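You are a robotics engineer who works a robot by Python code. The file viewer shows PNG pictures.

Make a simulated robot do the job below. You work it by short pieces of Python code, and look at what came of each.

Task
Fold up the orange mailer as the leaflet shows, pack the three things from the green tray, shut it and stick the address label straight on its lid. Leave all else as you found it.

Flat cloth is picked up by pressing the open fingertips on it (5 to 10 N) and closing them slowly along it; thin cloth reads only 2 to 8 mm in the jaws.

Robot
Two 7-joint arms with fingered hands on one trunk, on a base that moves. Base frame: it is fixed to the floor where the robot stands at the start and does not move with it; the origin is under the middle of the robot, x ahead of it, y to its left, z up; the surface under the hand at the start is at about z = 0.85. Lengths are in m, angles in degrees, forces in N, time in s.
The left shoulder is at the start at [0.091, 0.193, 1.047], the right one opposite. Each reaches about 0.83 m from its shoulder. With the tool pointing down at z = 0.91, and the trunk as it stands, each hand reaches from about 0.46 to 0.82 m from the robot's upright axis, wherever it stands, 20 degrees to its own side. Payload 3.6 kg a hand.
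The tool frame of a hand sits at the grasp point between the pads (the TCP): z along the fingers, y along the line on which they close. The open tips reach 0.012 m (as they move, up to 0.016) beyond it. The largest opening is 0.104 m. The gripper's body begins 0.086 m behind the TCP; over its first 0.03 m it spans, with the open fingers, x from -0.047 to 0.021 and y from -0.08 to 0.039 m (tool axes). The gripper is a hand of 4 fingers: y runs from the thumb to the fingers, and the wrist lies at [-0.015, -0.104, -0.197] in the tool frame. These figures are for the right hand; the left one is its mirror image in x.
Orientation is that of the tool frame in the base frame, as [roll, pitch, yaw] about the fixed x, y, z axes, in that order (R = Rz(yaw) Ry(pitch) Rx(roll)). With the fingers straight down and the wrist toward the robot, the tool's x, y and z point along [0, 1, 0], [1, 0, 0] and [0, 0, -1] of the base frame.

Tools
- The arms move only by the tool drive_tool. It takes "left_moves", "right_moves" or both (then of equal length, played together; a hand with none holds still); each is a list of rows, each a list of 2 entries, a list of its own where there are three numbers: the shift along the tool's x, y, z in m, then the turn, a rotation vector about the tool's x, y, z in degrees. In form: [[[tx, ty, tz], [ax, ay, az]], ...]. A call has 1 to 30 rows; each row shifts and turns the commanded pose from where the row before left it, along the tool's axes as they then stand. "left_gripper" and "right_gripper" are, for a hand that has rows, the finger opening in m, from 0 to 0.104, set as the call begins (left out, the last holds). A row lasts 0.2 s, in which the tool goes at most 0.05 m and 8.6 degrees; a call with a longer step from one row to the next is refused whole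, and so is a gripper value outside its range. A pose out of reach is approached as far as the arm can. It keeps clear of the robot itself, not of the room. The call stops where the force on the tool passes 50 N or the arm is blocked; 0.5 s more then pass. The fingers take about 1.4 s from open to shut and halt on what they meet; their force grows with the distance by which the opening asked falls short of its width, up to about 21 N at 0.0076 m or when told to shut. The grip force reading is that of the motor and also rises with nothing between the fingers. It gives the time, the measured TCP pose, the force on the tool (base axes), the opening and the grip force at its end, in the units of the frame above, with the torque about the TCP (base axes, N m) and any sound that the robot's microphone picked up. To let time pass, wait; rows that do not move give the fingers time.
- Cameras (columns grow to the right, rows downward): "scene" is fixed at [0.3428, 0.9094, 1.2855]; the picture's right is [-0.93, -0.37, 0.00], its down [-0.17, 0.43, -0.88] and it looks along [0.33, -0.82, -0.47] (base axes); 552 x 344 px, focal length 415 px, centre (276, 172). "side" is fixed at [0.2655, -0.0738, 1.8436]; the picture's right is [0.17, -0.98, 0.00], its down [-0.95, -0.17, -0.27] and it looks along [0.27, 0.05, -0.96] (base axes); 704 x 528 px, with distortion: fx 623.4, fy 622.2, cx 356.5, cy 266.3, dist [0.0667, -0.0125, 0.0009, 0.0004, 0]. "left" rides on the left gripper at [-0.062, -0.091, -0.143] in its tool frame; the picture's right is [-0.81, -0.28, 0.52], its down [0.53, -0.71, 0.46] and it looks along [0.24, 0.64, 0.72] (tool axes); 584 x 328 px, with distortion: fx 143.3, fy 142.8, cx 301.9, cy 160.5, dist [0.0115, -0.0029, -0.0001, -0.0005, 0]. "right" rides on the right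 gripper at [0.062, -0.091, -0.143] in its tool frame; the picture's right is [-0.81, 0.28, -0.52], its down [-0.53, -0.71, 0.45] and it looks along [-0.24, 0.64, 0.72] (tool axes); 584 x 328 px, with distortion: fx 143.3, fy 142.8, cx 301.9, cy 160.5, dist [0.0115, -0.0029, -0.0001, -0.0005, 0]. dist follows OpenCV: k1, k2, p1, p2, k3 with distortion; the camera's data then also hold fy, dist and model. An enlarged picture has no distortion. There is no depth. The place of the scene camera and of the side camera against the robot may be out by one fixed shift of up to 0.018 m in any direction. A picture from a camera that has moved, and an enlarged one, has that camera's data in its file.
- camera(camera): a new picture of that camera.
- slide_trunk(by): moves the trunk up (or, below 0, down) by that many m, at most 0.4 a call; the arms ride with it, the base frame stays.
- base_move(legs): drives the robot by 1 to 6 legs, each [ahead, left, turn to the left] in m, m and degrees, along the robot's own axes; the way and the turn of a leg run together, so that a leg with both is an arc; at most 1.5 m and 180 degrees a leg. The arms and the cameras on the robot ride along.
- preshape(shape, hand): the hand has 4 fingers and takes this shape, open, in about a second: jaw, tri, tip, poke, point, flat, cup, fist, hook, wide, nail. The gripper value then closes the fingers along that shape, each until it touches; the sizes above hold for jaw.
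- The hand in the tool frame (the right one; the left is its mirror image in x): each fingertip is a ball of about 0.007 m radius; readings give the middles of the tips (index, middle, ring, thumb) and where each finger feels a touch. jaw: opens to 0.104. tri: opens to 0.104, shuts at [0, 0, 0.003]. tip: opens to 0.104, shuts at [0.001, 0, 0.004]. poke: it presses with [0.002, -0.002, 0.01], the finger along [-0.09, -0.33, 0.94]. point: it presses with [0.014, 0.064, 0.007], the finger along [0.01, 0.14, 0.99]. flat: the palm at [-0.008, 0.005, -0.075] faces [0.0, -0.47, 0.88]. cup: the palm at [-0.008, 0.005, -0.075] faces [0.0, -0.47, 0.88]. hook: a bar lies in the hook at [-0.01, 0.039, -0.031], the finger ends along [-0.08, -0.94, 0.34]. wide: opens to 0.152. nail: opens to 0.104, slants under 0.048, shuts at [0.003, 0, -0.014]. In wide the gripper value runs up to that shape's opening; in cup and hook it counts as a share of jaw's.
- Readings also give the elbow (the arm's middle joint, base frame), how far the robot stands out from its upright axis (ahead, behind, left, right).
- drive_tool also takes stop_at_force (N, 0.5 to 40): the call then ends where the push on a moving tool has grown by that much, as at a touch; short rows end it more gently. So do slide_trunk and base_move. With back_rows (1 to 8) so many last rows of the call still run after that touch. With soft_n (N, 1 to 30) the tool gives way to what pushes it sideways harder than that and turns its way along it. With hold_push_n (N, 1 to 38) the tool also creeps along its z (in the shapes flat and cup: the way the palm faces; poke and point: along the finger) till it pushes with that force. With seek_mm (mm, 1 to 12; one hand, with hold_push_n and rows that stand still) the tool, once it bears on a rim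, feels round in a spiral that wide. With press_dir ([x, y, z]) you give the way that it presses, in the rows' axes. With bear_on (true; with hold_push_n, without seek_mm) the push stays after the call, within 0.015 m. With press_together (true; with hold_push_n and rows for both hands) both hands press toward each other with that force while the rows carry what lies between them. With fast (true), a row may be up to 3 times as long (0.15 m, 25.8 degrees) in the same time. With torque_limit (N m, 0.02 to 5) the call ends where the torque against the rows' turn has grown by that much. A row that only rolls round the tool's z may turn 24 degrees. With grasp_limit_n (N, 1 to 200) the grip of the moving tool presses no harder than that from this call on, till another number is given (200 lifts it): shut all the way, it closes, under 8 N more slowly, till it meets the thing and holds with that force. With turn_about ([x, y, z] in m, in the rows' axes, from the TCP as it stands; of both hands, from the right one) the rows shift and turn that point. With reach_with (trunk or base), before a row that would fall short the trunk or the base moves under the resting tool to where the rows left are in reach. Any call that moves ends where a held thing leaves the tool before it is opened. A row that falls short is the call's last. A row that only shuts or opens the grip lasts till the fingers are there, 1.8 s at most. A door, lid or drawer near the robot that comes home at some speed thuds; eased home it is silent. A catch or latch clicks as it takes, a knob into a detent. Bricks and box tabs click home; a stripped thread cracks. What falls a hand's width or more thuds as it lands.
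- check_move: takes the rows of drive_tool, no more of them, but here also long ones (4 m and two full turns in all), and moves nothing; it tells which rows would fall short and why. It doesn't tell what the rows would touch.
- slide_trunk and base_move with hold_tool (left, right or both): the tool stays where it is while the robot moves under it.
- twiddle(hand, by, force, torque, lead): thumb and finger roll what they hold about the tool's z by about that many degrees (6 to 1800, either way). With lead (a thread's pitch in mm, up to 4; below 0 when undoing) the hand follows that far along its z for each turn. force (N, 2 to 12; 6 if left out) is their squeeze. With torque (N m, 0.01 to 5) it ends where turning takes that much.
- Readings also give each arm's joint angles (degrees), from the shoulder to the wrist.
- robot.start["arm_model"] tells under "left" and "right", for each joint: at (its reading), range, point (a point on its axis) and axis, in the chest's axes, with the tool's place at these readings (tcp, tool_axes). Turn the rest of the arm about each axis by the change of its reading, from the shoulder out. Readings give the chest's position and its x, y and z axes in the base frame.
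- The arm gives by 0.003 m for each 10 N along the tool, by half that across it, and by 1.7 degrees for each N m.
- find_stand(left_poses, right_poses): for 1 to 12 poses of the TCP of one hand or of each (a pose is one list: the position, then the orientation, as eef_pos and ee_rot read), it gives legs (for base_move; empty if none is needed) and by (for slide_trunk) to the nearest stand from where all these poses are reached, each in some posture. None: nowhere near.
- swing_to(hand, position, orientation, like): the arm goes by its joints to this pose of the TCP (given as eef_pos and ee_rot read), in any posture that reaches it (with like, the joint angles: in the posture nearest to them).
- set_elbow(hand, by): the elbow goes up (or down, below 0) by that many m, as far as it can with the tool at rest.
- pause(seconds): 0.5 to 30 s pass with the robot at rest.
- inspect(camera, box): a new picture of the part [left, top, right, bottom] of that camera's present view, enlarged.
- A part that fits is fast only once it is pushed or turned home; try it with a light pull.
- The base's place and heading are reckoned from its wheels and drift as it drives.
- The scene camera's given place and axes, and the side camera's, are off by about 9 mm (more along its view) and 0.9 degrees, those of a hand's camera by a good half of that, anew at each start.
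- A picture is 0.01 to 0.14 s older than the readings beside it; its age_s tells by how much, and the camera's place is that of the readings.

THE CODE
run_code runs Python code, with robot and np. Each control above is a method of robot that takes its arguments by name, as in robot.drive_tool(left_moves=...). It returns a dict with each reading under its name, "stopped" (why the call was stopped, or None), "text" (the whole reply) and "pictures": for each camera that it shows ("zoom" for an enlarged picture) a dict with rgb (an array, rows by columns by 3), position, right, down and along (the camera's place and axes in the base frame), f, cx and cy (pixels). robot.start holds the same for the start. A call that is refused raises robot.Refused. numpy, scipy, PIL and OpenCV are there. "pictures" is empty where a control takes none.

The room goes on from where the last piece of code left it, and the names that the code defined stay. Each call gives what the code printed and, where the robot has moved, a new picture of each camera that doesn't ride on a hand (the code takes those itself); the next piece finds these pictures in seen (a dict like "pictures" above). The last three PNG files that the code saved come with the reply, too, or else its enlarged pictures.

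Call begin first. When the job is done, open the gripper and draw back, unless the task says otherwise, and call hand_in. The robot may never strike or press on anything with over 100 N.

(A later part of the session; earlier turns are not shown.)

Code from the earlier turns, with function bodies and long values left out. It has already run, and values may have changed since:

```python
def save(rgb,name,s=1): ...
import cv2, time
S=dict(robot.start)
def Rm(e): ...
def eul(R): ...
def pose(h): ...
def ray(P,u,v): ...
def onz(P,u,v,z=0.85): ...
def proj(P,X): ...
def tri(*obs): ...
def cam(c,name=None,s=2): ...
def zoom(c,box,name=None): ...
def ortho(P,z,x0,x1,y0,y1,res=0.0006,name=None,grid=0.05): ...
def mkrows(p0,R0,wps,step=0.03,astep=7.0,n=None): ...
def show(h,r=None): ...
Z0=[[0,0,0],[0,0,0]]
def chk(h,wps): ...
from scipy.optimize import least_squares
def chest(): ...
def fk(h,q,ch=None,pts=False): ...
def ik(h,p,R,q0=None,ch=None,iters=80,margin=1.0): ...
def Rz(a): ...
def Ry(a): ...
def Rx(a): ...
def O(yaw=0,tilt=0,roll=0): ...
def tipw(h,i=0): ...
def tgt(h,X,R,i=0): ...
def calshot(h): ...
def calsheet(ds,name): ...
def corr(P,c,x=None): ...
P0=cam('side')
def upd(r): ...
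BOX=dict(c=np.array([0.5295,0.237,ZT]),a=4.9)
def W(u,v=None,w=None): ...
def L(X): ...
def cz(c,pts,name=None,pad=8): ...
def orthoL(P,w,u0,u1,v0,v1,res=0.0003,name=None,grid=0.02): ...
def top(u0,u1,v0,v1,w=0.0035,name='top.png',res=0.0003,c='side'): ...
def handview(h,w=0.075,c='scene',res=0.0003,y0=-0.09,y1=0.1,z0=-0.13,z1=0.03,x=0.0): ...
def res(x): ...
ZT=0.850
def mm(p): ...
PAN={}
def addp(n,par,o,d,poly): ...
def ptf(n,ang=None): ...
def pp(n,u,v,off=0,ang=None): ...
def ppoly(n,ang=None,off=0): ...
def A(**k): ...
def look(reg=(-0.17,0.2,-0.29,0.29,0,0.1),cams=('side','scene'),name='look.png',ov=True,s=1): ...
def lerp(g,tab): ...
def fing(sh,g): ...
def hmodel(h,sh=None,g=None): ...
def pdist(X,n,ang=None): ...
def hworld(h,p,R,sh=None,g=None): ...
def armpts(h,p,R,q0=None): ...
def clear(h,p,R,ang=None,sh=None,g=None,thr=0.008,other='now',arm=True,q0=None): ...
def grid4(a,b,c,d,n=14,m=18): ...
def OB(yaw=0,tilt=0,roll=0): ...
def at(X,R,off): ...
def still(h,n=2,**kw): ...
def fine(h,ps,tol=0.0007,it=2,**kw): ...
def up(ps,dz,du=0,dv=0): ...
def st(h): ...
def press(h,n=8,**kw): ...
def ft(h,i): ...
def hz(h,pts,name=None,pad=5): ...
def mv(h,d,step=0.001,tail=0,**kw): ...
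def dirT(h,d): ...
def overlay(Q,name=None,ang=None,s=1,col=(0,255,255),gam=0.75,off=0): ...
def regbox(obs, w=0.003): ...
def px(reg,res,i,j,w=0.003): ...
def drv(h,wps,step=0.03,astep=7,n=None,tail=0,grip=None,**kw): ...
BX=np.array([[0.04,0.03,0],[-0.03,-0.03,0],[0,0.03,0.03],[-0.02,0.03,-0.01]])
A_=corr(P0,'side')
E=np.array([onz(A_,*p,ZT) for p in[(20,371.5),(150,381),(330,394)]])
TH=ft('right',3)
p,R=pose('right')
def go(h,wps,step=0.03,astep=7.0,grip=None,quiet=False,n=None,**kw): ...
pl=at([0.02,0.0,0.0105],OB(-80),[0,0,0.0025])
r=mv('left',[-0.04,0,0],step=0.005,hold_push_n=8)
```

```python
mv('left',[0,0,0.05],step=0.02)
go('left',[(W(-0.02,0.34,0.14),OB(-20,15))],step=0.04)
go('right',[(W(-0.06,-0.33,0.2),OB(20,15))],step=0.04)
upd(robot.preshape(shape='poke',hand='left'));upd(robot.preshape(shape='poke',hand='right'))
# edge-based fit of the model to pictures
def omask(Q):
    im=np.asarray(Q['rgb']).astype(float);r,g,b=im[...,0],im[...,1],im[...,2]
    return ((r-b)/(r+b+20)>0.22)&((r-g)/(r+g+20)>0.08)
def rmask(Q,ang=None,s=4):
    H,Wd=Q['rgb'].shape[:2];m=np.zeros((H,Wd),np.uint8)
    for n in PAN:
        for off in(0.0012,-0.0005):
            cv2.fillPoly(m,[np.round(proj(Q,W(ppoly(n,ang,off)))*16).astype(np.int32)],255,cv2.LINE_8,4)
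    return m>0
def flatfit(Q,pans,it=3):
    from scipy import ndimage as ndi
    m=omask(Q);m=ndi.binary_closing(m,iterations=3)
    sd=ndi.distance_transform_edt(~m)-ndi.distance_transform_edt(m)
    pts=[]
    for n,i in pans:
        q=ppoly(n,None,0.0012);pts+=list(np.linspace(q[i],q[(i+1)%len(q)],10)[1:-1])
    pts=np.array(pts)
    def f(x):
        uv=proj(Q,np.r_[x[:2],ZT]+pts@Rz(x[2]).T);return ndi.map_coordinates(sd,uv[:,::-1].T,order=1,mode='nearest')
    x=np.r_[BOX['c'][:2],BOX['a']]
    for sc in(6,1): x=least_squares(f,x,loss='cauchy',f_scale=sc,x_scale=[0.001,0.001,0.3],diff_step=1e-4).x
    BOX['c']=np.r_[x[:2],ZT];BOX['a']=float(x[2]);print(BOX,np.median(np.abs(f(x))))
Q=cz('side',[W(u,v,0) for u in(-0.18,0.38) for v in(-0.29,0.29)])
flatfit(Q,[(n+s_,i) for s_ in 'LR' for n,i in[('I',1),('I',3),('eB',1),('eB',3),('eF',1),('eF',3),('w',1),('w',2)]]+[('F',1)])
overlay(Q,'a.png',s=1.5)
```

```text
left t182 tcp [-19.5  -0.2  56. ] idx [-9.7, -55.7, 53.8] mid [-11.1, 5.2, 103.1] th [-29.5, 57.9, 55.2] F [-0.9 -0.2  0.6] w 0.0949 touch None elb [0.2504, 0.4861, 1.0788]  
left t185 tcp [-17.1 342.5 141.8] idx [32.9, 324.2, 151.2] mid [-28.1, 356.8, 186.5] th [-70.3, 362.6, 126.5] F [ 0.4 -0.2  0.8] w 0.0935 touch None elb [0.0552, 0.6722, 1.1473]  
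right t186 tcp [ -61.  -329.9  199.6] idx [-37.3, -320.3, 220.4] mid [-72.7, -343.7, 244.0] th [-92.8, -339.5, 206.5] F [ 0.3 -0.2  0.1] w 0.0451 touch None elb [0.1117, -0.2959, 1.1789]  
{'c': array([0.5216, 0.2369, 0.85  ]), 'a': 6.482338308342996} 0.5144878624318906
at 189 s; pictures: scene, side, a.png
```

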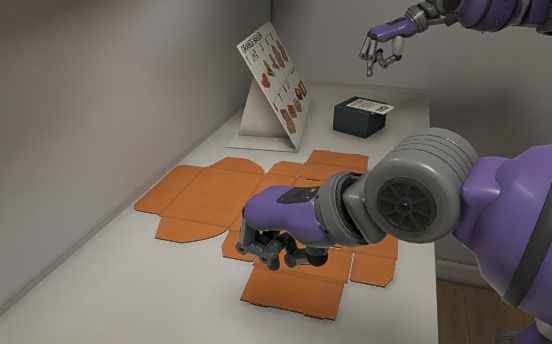

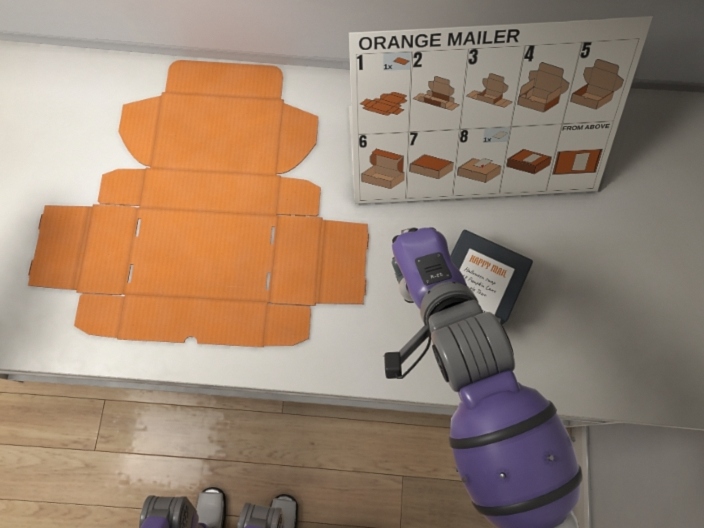

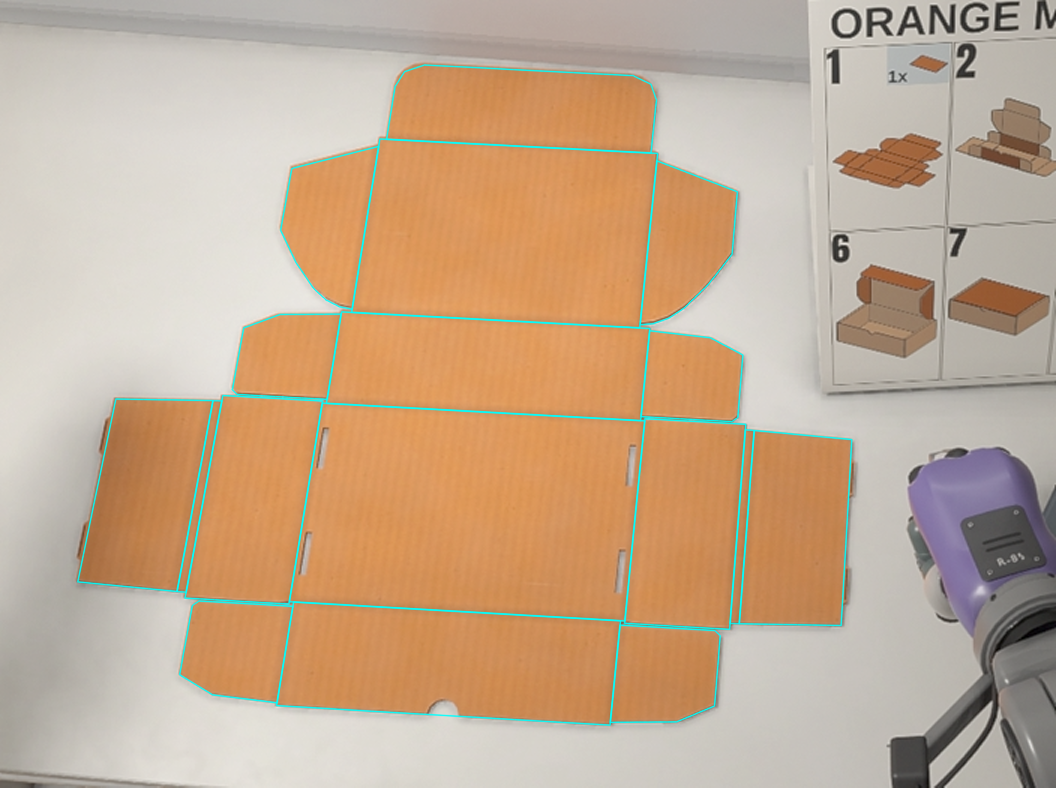

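```python
upd(robot.preshape(shape='nail',hand='left'));still('left',2,left_gripper=0.045)
upd(robot.preshape(shape='tip',hand='right'));still('right',2,right_gripper=0.104)
TH=ft('left',3)
pr=at([0.0,-0.03,0.0105],OB(70),[0,0,0.0025])
ps=at([0.0,0.287,0.013],OB(-90,6),TH)
for h,p_ in(('right',pr),('left',ps)):
    q,e,P=ik(h,*p_);print(h,np.round(q),np.round(P[3],2),clear(h,*p_,other=ps if h=='right' else pr));print(chk(h,[up(p_,0.06),p_])['text'].split('\n')[0])
```

```text
right [ 61.  20. -51.  72.  68. -63. -41.] [ 0.28 -0.07  1.07] base:itip -0, table:itip 3
every row is in reach
left [ 62.  35. -38.  46.  93. -83. -96.] [0.22 0.56 1.1 ] table:ttip 7
every row is in reach
at 194 s; pictures: scene, side
```

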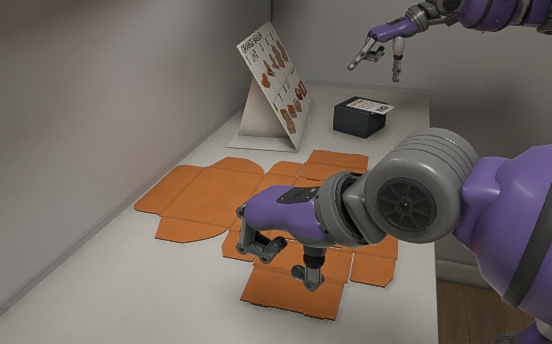

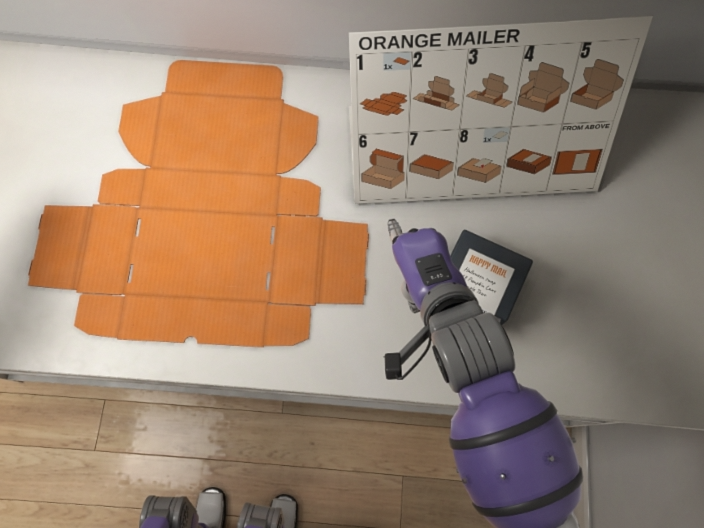

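```python
go('right',[up(pr,0.12),up(pr,0.01)],step=0.04);fine('right',up(pr,0.004))
press('right',16)
go('left',[up(ps,0.08),up(ps,0.003)],step=0.04);fine('left',ps)
mv('left',[0,0,-0.008],stop_at_force=1.5)
r=upd(robot.drive_tool(left_moves=[Z0]*10,hold_push_n=5,press_dir=dirT('left',[0,-1,-0.2])));st('left')
T=tipw('left',3)
Q=hz('left',T+np.array([[0.02,0.02,0],[-0.03,-0.03,0],[0,-0.03,0.02],[-0.02,0.03,0]]),'a.png')
Q=cz('scene',[T+[0.04,0,0.03],T-[0.04,0,0.01]],pad=2);overlay(Q,'b.png',s=2,col=None)
```

```text
right t199 tcp [  2.6 -28.6  23.6] idx [21.7, 25.0, 20.4] mid [9.9, -35.4, 70.5] th [-17.7, -84.6, 21.3] F [-0.5 -0.  -0.9] w 0.0965 touch None elb [0.2839, -0.0658, 1.0722]  
right t202 tcp [  1.4 -27.3  10.2] idx [20.7, 26.2, 7.0] mid [8.3, -34.0, 57.2] th [-19.2, -85.0, 8.8] F [-1.1 -2.  17.2] w 0.1011 touch [[0.0002, 0.0573, 0.0067], None, None, [-0.0005, -0.0609, 0.0071]] elb [0.2788, -0.0655, 1.0685]  
left t205 tcp [  0.6 252.1   7.1] idx [-0.6, 225.4, 23.9] mid [9.5, 261.4, 53.1] th [-0.6, 283.6, 18.1] F [-1.9 -0.7  0.4] w 0.0442 touch None elb [0.2152, 0.5608, 1.0972]  
left t210 tcp [  2.2 256.   -4. ] idx [1.3, 229.2, 12.6] mid [11.5, 265.1, 42.0] th [1.0, 287.4, 7.2] F [-0.5  0.1 -0.3] w 0.0442 touch None elb [0.2223, 0.5559, 1.1003] stopped in row 8 (left hand): the force on the tool changed by as much as was asked; the c 
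left t212 tcp [  2.4 247.7  -3.7] idx [1.4, 220.9, 12.8] mid [11.6, 256.6, 42.4] th [1.7, 280.2, 7.5] F [-0.1  4.   6. ] w 0.0448 touch [None, None, None, [0.0023, -0.0303, -0.007]] elb [0.22, 0.5492, 1.0957]
at 213 s; pictures: scene, side, a.png, b.png
```

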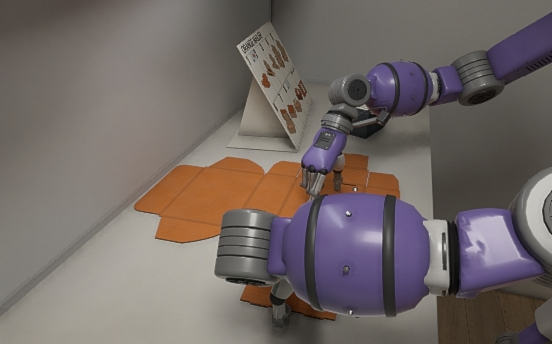

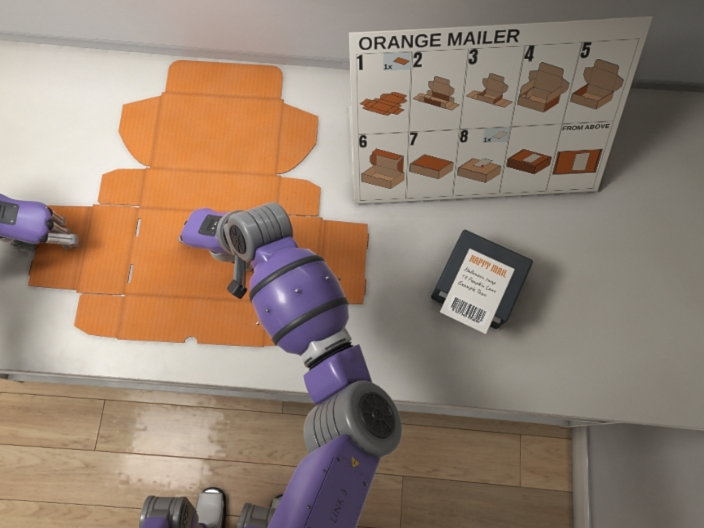

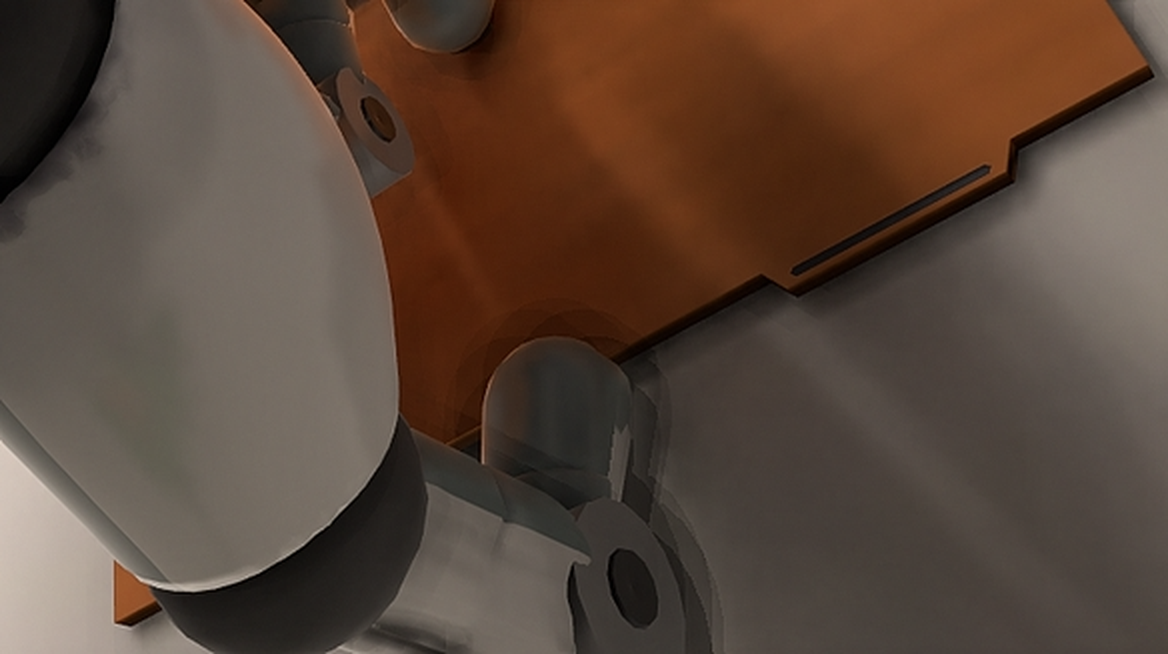

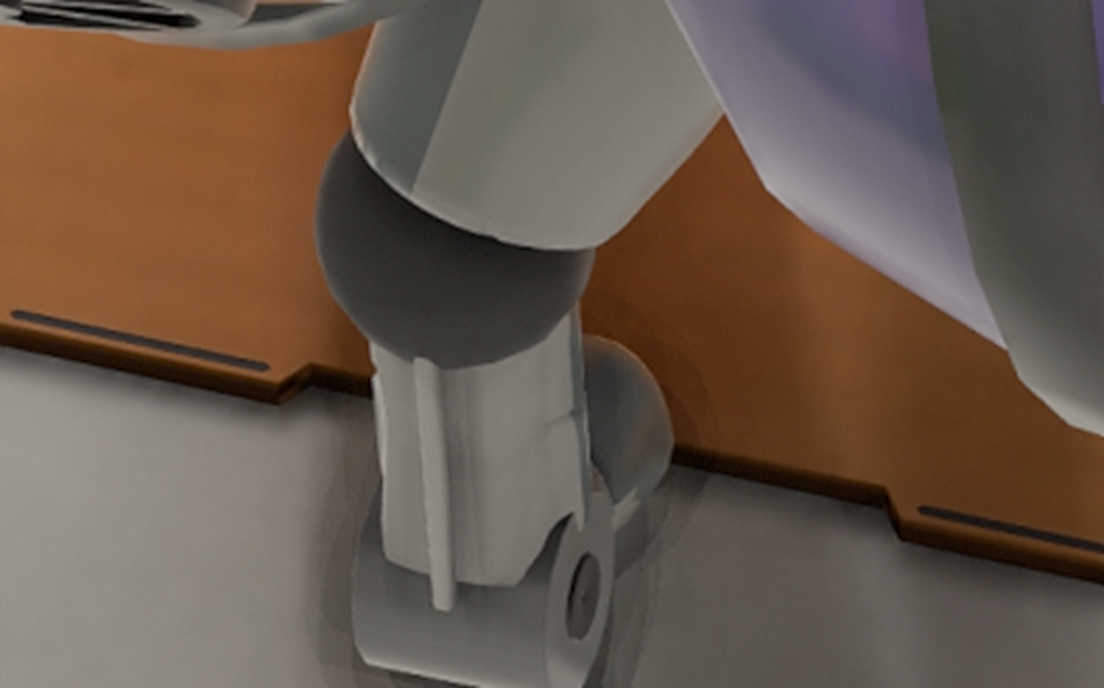

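```python
X=L(tipw('left',3));R=pose('left')[1];TH=ft('left',3)
wp=[at(X+[0,-0.0003*k-0.00006*k*k,0.003*k],R,TH) for k in range(1,7)]
drv('left',wp,n=1,hold_push_n=5,press_dir=dirT('left',[0,-1,0]))
Q=cz('scene',[T+[0.06,0,0.03],T-[0.06,0,0.01]],pad=2);overlay(Q,'b.png',s=2,col=None);st('right')
```

```text
left t217 tcp [  1.5 246.3  12.1] idx [0.5, 219.5, 28.7] mid [10.8, 255.3, 58.1] th [0.0, 278.5, 22.4] F [1.5 6.4 0.3] w 0.0442 touch [None, None, None, [0.0026, -0.0255, -0.0054]] elb [0.2137, 0.5609, 1.0957]  
right t217 tcp [  1.  -26.2  10.8] idx [19.4, 24.8, 8.9] mid [7.9, -33.2, 57.8] th [-18.9, -81.7, 9.0] F [-1.3 -0.9 15.8] w 0.0885 touch [[0.0029, 0.0593, 0.0087], None, None, [0.0022, -0.0626, 0.0068]] elb [0.2831, -0.0621, 1.0639]
at 217 s; pictures: scene, side, b.png
```

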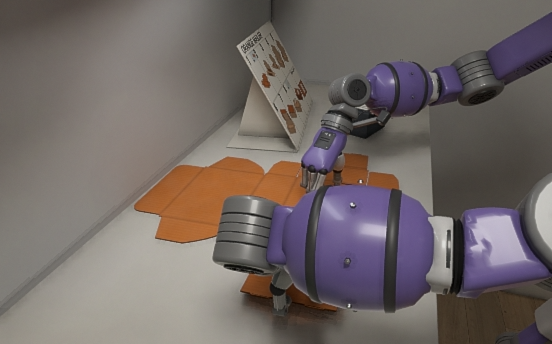

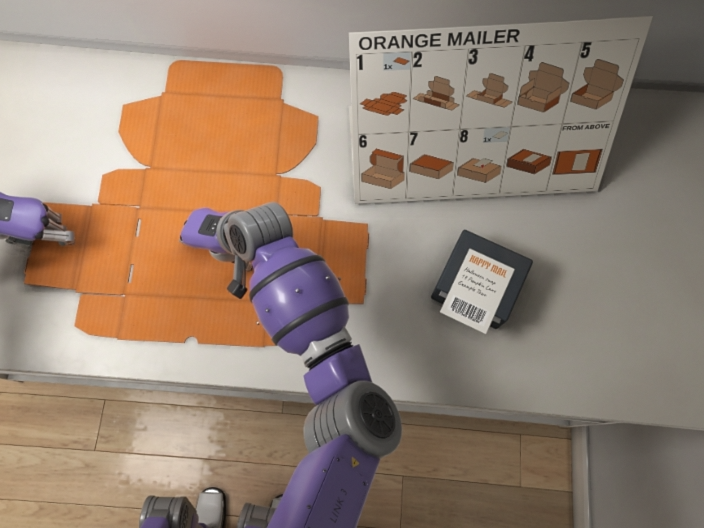

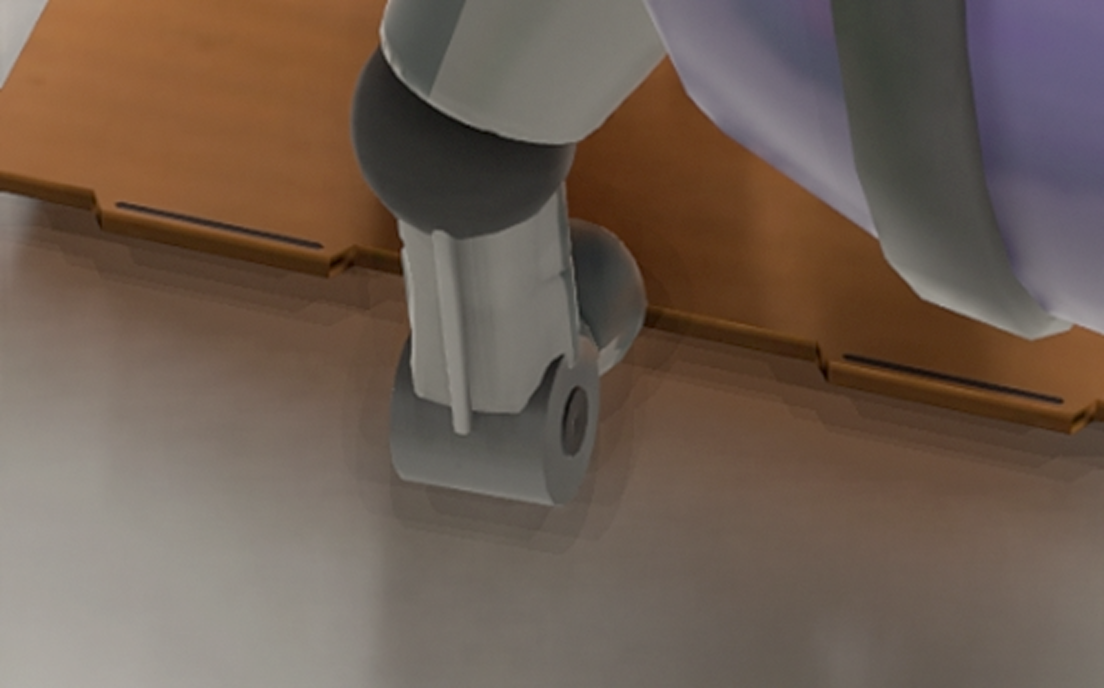

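```python
X=L(tipw('left',3));R=pose('left')[1];TH=ft('left',3)
def arcd(th0,th1,r,n): 
    t=np.radians(np.linspace(th0,th1,n+1)[1:]);t0=np.radians(th0)
    return [(r*(np.cos(a)-np.cos(t0)),r*(np.sin(a)-np.sin(t0))) for a in t]
wp=[at(X+[0,a,b],R,TH) for a,b in arcd(11,30,0.076,8)]
drv('left',wp,n=1,hold_push_n=4,press_dir=dirT('left',[0,-0.94,-0.34]))
Q=cz('scene',[T+[0.08,0,0.06],T-[0.08,0,0.01]],pad=2);overlay(Q,'b.png',s=2,col=None);st('right')
P=cam('right');P['Rt']=pose('right')[1];overlay(corr(P,'right'),'c.png',s=2)
```

```text
left t221 tcp [  0.8 238.7  37.3] idx [-0.2, 211.9, 53.9] mid [10.1, 247.7, 83.3] th [-0.6, 270.2, 49.9] F [-0.   5.   1.8] w 0.0442 touch [None, None, None, [0.0019, -0.0248, -0.006]] elb [0.2122, 0.5682, 1.1027]  
right t221 tcp [  0.9 -26.5  10.9] idx [19.4, 24.3, 8.2] mid [7.8, -33.4, 57.9] th [-19.2, -80.7, 8.9] F [ 0.8 -0.4 17.2] w 0.0874 touch [[0.0042, 0.0591, 0.0096], None, None, [0.0031, -0.0643, 0.0079]] elb [0.2803, -0.0668, 1.0659]
at 222 s; pictures: scene, side, b.png, c.png
```

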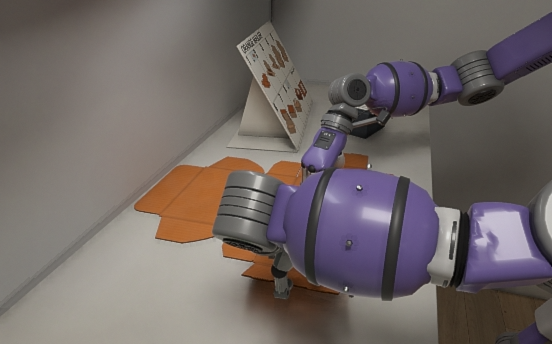

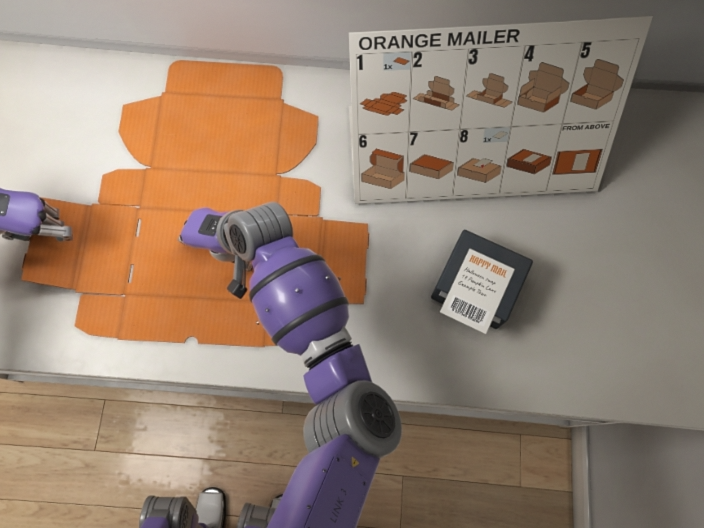

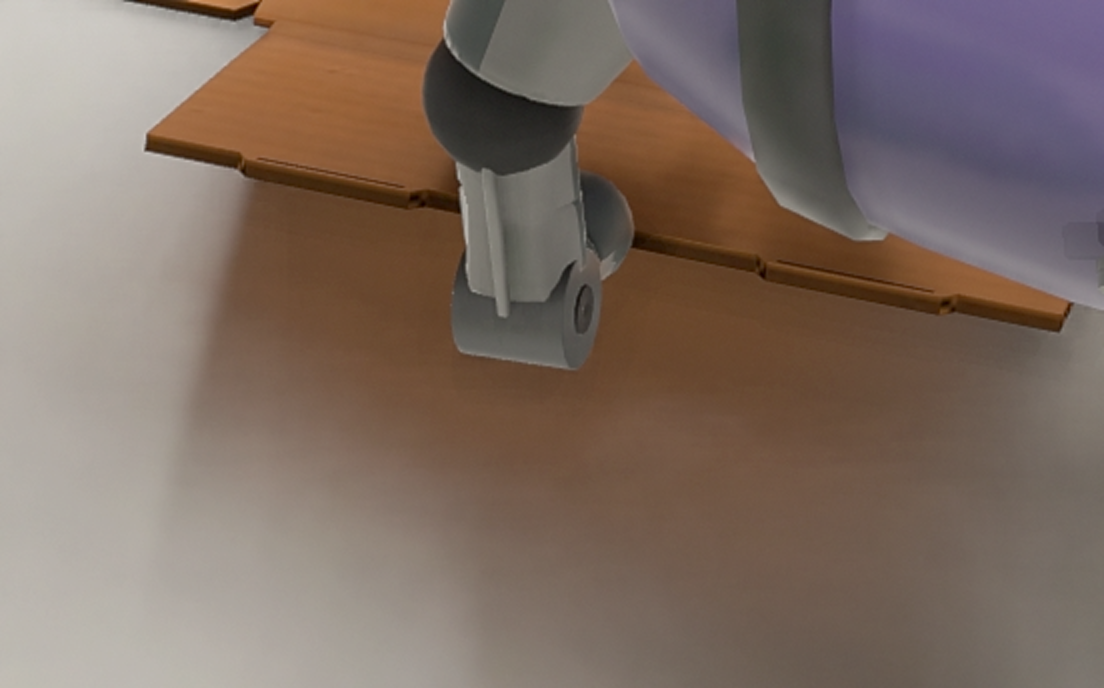

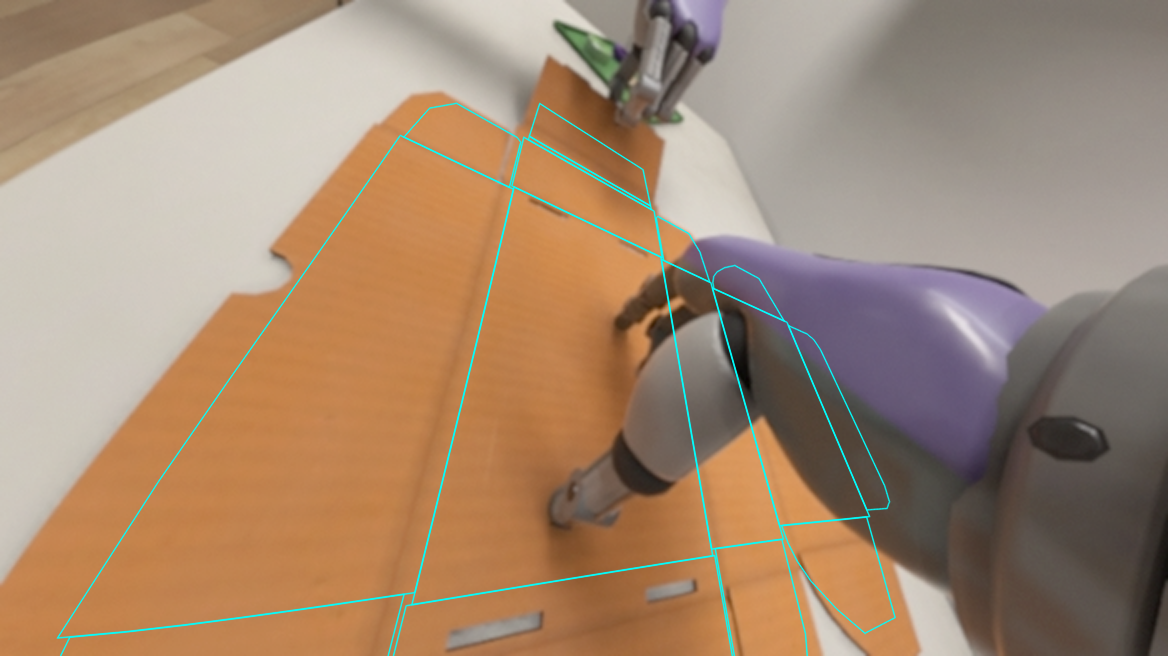

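```python
mv('left',[0,0.03,-0.012],step=0.004)
go('left',[(W(-0.12,0.40,0.16),OB(-30,10))],step=0.04)
look((-0.1,0.1,0.1,0.3,0,0.05),name='a.png')
```

```text
left t226 tcp [  0.8 266.1  25. ] idx [-0.1, 239.3, 41.6] mid [10.2, 275.3, 71.0] th [-0.5, 297.6, 37.5] F [ 0.8 -1.6  0.4] w 0.0441 touch None elb [0.2136, 0.5685, 1.1045]  
left t229 tcp [-119.1  401.1  159.2] idx [-97.6, 387.4, 177.8] mid [-125.4, 415.3, 204.4] th [-147.8, 416.2, 169.3] F [ 0.2 -0.3  0.7] w 0.0441 touch None elb [-0.0475, 0.6672, 1.1601]
at 229 s; pictures: scene, side, a.png
```

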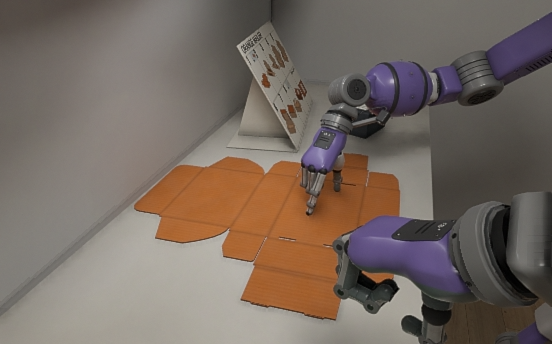

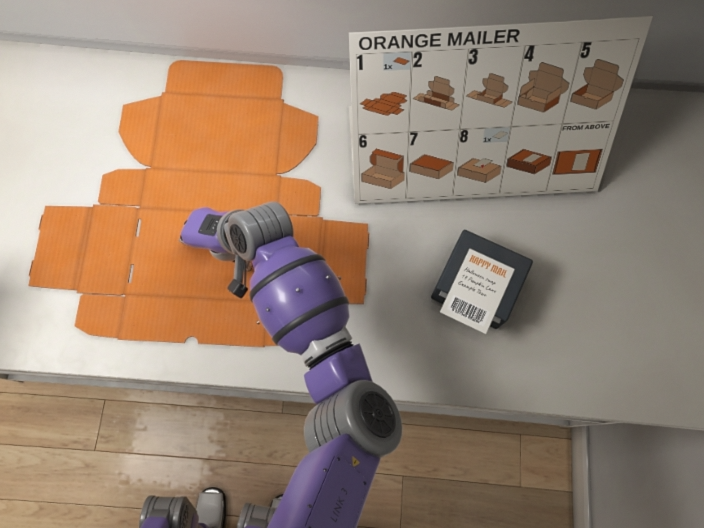

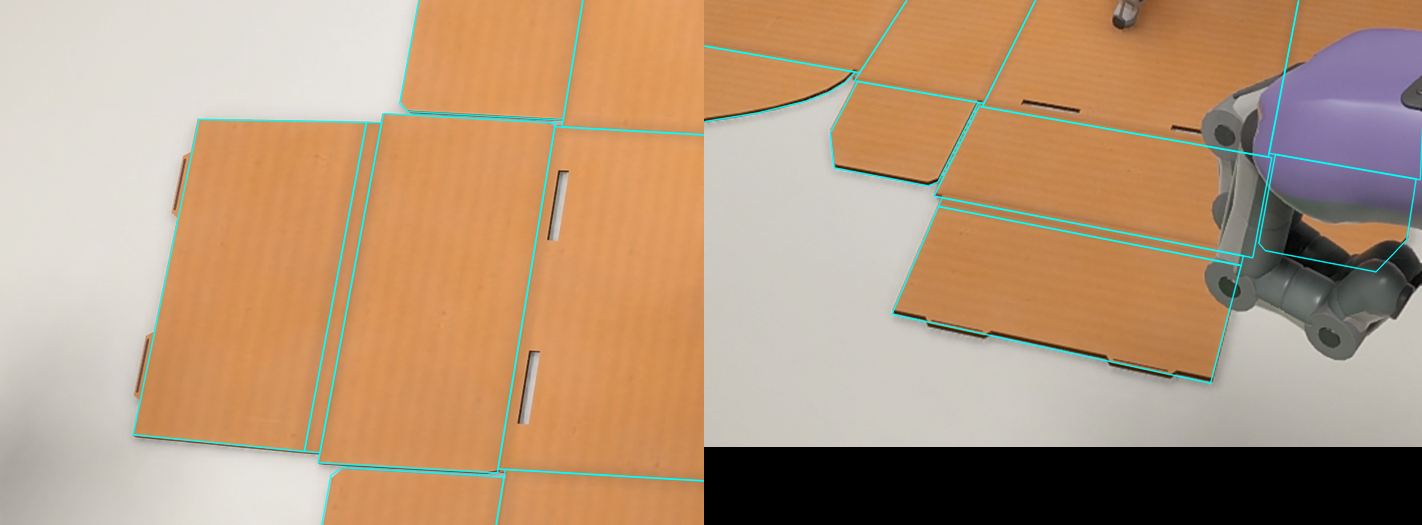

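```python
mv('right',[0,0,0.06],step=0.02)
go('right',[(W(-0.08,-0.22,0.14),OB(20,10))],step=0.04)
upd(robot.preshape(shape='nail',hand='right'));still('right',2,right_gripper=0.045)
upd(robot.preshape(shape='jaw',hand='left'));still('left',2,left_gripper=0.09)
Q=cz('side',[W(u,v,0) for u in(-0.18,0.38) for v in(-0.29,0.29)])
flatfit(Q,[(n+'L',i) for n,i in[('I',1),('I',3),('eB',1),('eB',3),('eF',1),('eF',3),('w',1),('w',2)]]+[('F',1),('wR',1),('wR',2),('eBR',1),('eBR',3)])
pl=at([0.032,-0.01,0.0105],OB(-80),[0,0,0.003])
TH=ft('right',3)
ps=at([-0.163,-0.035,0.013],OB(0,6),TH)
for h,p_ in(('left',pl),('right',ps)):
    q,e,P=ik(h,*p_);print(h,np.round(q),np.round(P[3],2),clear(h,*p_,other=ps if h=='left' else pl));print(chk(h,[up(p_,0.06),p_])['text'].split('\n')[0])
for th in(40,60,80,90):
    a=np.radians(th);p_=at([-0.0763-0.075*np.cos(a)-0.0045,-0.035,0.0015+0.075*np.sin(a)+0.007],OB(0,6),TH);print(th,clear('right',*p_,other=pl,ang=A(F=th)))
```

```text
right t232 tcp [ -1.6 -29.1  60.6] idx [18.5, 23.5, 57.6] mid [5.5, -35.5, 107.6] th [-22.5, -84.8, 58.9] F [-0.1 -0.2  0.2] w 0.1005 touch None elb [0.2881, -0.0766, 1.078]  
right t234 tcp [ -78.7 -220.4  142.6] idx [-25.9, -201.9, 149.8] mid [-86.7, -233.2, 188.2] th [-133.5, -240.0, 130.2] F [-0.8  0.4  0.2] w 0.1004 touch None elb [0.144, -0.2504, 1.1037]  
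{'c': array([0.5217, 0.2359, 0.85  ]), 'a': 6.6461039467054555} 0.46655562888487667
left [ 67.  11. -48.  56.  70. -66. -54.] [0.27 0.44 1.09] base:itip 0, B:rtip 6, table:itip 3
every row is in reach
right [ 24.  19. -47. 119. -14. -80.  48.] [ 0.11 -0.08  0.97] table:ttip 7
every row is in reach
40 F:ttip 2
60 F:ttip 2
80 F:ttip 2, other:i1-palm 24
90 F:ttip 1, other:i1-palm 13
at 240 s; pictures: scene, side, 314_zoom.png
```

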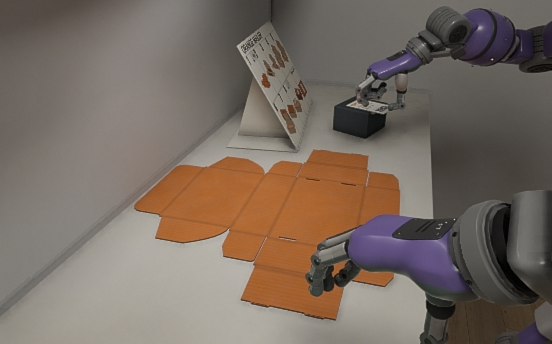

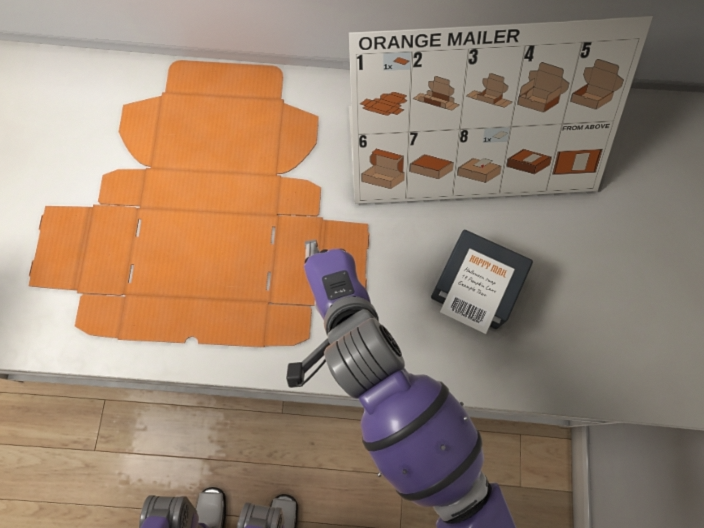

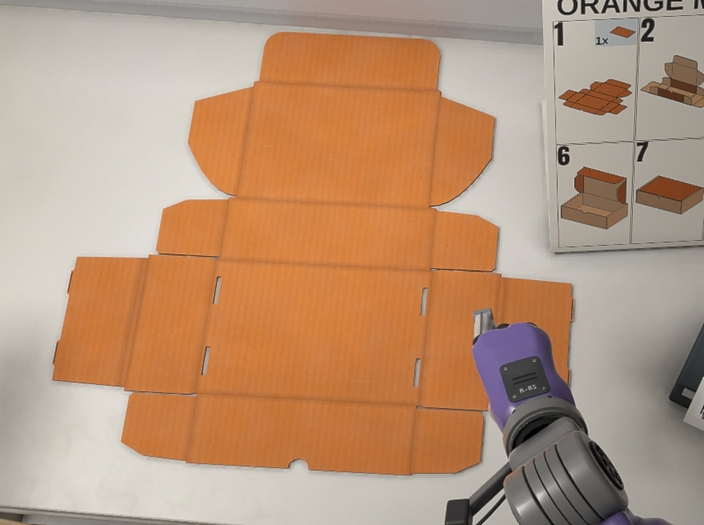

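```python
go('left',[up(pl,0.12),up(pl,0.012)],step=0.04);fine('left',up(pl,0.005))
press('left',22)
go('right',[up(ps,0.09,0.03,-0.04),up(ps,0.004)],step=0.04);fine('right',ps)
mv('right',[0,0,-0.008],stop_at_force=1.5)
r=upd(robot.drive_tool(right_moves=[Z0]*10,hold_push_n=8,press_dir=dirT('right',[1,0,-0.1])));st('right')
def arcpush(h,dirn,th0,th1,r,n,N,i=3):
    # dirn: outward horizontal direction of the panel when flat
    X=L(tipw(h,i));R=pose(h)[1];T=ft(h,i);d=np.array([dirn[0],dirn[1],0.]);z=np.array([0,0,1.])
    wp=[at(X+d*a+z*b,R,T) for a,b in arcd(th0,th1,r,n)]
    m=np.radians((th0+th1)/2)
    return drv(h,wp,n=1,hold_push_n=N,press_dir=dirT(h,-d*np.cos(m)-z*np.sin(m)))
arcpush('right',(-1,0),0,15,0.075,6,8)
T=tipw('right',3);Q=hz('left',T+BX,'a.png');st('left')
```

```text
left t244 tcp [ 34.  -10.2  22.6] idx [35.7, -57.6, 17.0] mid [53.5, -59.8, 18.7] th [24.4, 42.8, 20.3] F [-0.3  0.3 -0.6] w 0.0922 touch None elb [0.2743, 0.4413, 1.0873]  
left t246 tcp [ 31.5 -13.5  12.3] idx [34.5, -68.3, 10.1] mid [49.7, -60.2, 10.7] th [21.2, 40.6, 8.5] F [-3.5  1.8 20.9] w 0.0883 touch [None, [0.0079, 0.0502, 0.0107], None, [-0.0017, -0.0583, 0.0087]] elb [0.2684, 0.4379, 1.0852]  
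right t249 tcp [-128.7  -39.5    2.4] idx [-101.7, -36.8, 18.8] mid [-135.8, -48.7, 48.6] th [-160.5, -37.6, 13.7] F [-0.9 -1.   0.4] w 0.0445 touch None elb [0.134, -0.0954, 0.982]  
right t252 tcp [-130.5  -37.4   -2.5] idx [-103.4, -34.9, 13.8] mid [-137.4, -46.4, 43.8] th [-162.2, -35.2, 9.0] F [0.1 0.3 0.5] w 0.0445 touch None elb [0.1339, -0.0922, 0.9816]  
right t254 tcp [-125.1  -38.6   -4.2] idx [-97.9, -36.1, 12.0] mid [-131.8, -47.6, 42.1] th [-156.9, -37.5, 7.7] F [-7.3  0.2  3.8] w 0.0442 touch [None, None, None, [-0.0016, -0.0273, -0.0076]] elb [0.1371, -0.0877, 0.979]  
right t256 tcp [-122.7  -39.9   13.7] idx [-95.6, -37.5, 29.9] mid [-129.5, -49.0, 60.0] th [-153.9, -38.7, 25.8] F [-6.7 -0.5 -0.7] w 0.0442 touch [None, None, None, [-0.0016, -0.0252, -0.0061]] elb [0.1457, -0.0871, 0.9817]  
left t256 tcp [ 34.1 -13.9  12.6] idx [37.2, -66.4, 9.7] mid [55.1, -61.5, 10.4] th [25.5, 40.4, 9.3] F [ 1.4  0.5 21.2] w 0.0869 touch [None, [0.0077, 0.0512, 0.0112], None, [-0.0022, -0.0606, 0.0091]] elb [0.2697, 0.436, 1.0837]
at 256 s; pictures: scene, side, a.png
```

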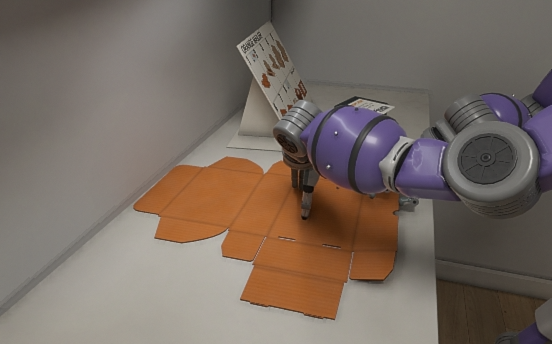

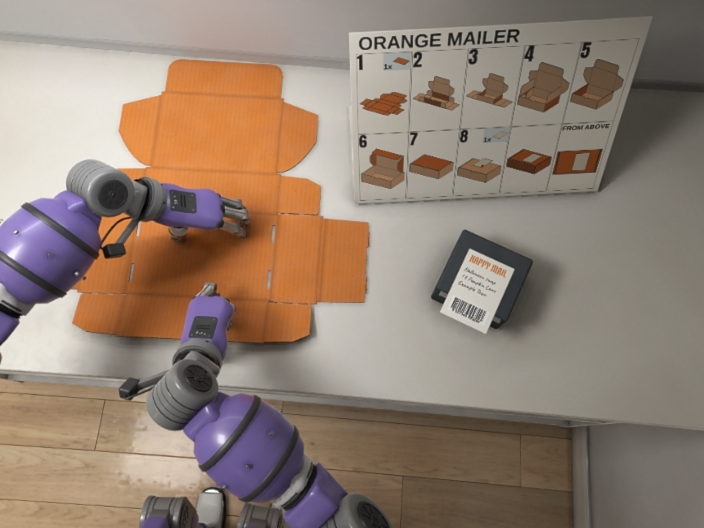

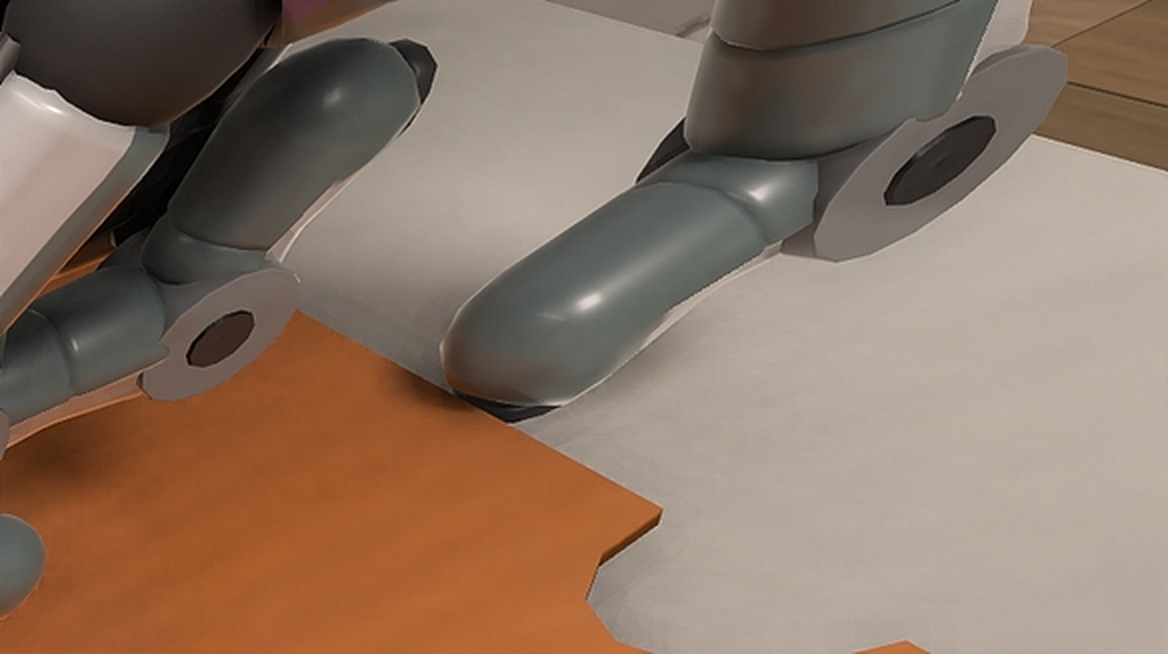

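```python
def rep(h,hu,i=3,off=(0.005,-0.007),sg=-1):
    X=L(tipw(h,i));c=np.array([X[0]+off[0]-hu,X[2]+off[1]-0.0015]);th=np.degrees(np.arctan2(c[1],sg*c[0]))
    F=-np.array(S[h+'_wrist_force'])@Rz(BOX['a']);a=np.radians(th)
    print('   angle %.0f r %.1f tang %.1f axial %.1f'%(th,np.linalg.norm(c)*1000,-sg*F[0]*np.sin(a)+F[2]*np.cos(a),-sg*F[0]*np.cos(a)-F[2]*np.sin(a)));return th
r=upd(robot.drive_tool(right_moves=[Z0]*4,hold_push_n=11,press_dir=dirT('right',[0.97,0,-0.23])));th=rep('right',-0.0755)
for t1,N in((28,11),(45,11),(62,10),(80,8)):
    arcpush('right',(-1,0),th,t1,0.075,6,N);th=rep('right',-0.0755)
    if S['right_touch'] is None:break
T=tipw('right',3);Q=hz('left',T+BX,'a.png');st('left')
```

```text
angle 13 r 75.1 tang 4.0 axial 9.4
right t258 tcp [-100.9  -38.4   29.6] idx [-73.8, -36.0, 45.9] mid [-107.8, -47.5, 75.9] th [-132.1, -37.2, 41.7] F [-0.1  0.4  0. ] w 0.0446 touch None elb [0.1591, -0.08, 0.986]  
   angle 33 r 61.3 tang 0.0 axial 0.0
left t258 tcp [ 34.5 -14.1  12.6] idx [37.5, -66.6, 9.7] mid [55.4, -61.7, 10.4] th [25.2, 40.0, 9.2] F [ 0.9  1.2 22.9] w 0.0865 touch [[-0.0063, 0.0519, 0.0104], [0.0088, 0.0519, 0.0101], None, [-0.0034, -0.061, 0.0086]] elb [0.2697, 0.436, 1.0837]
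at 259 s; pictures: scene, side, a.png
```

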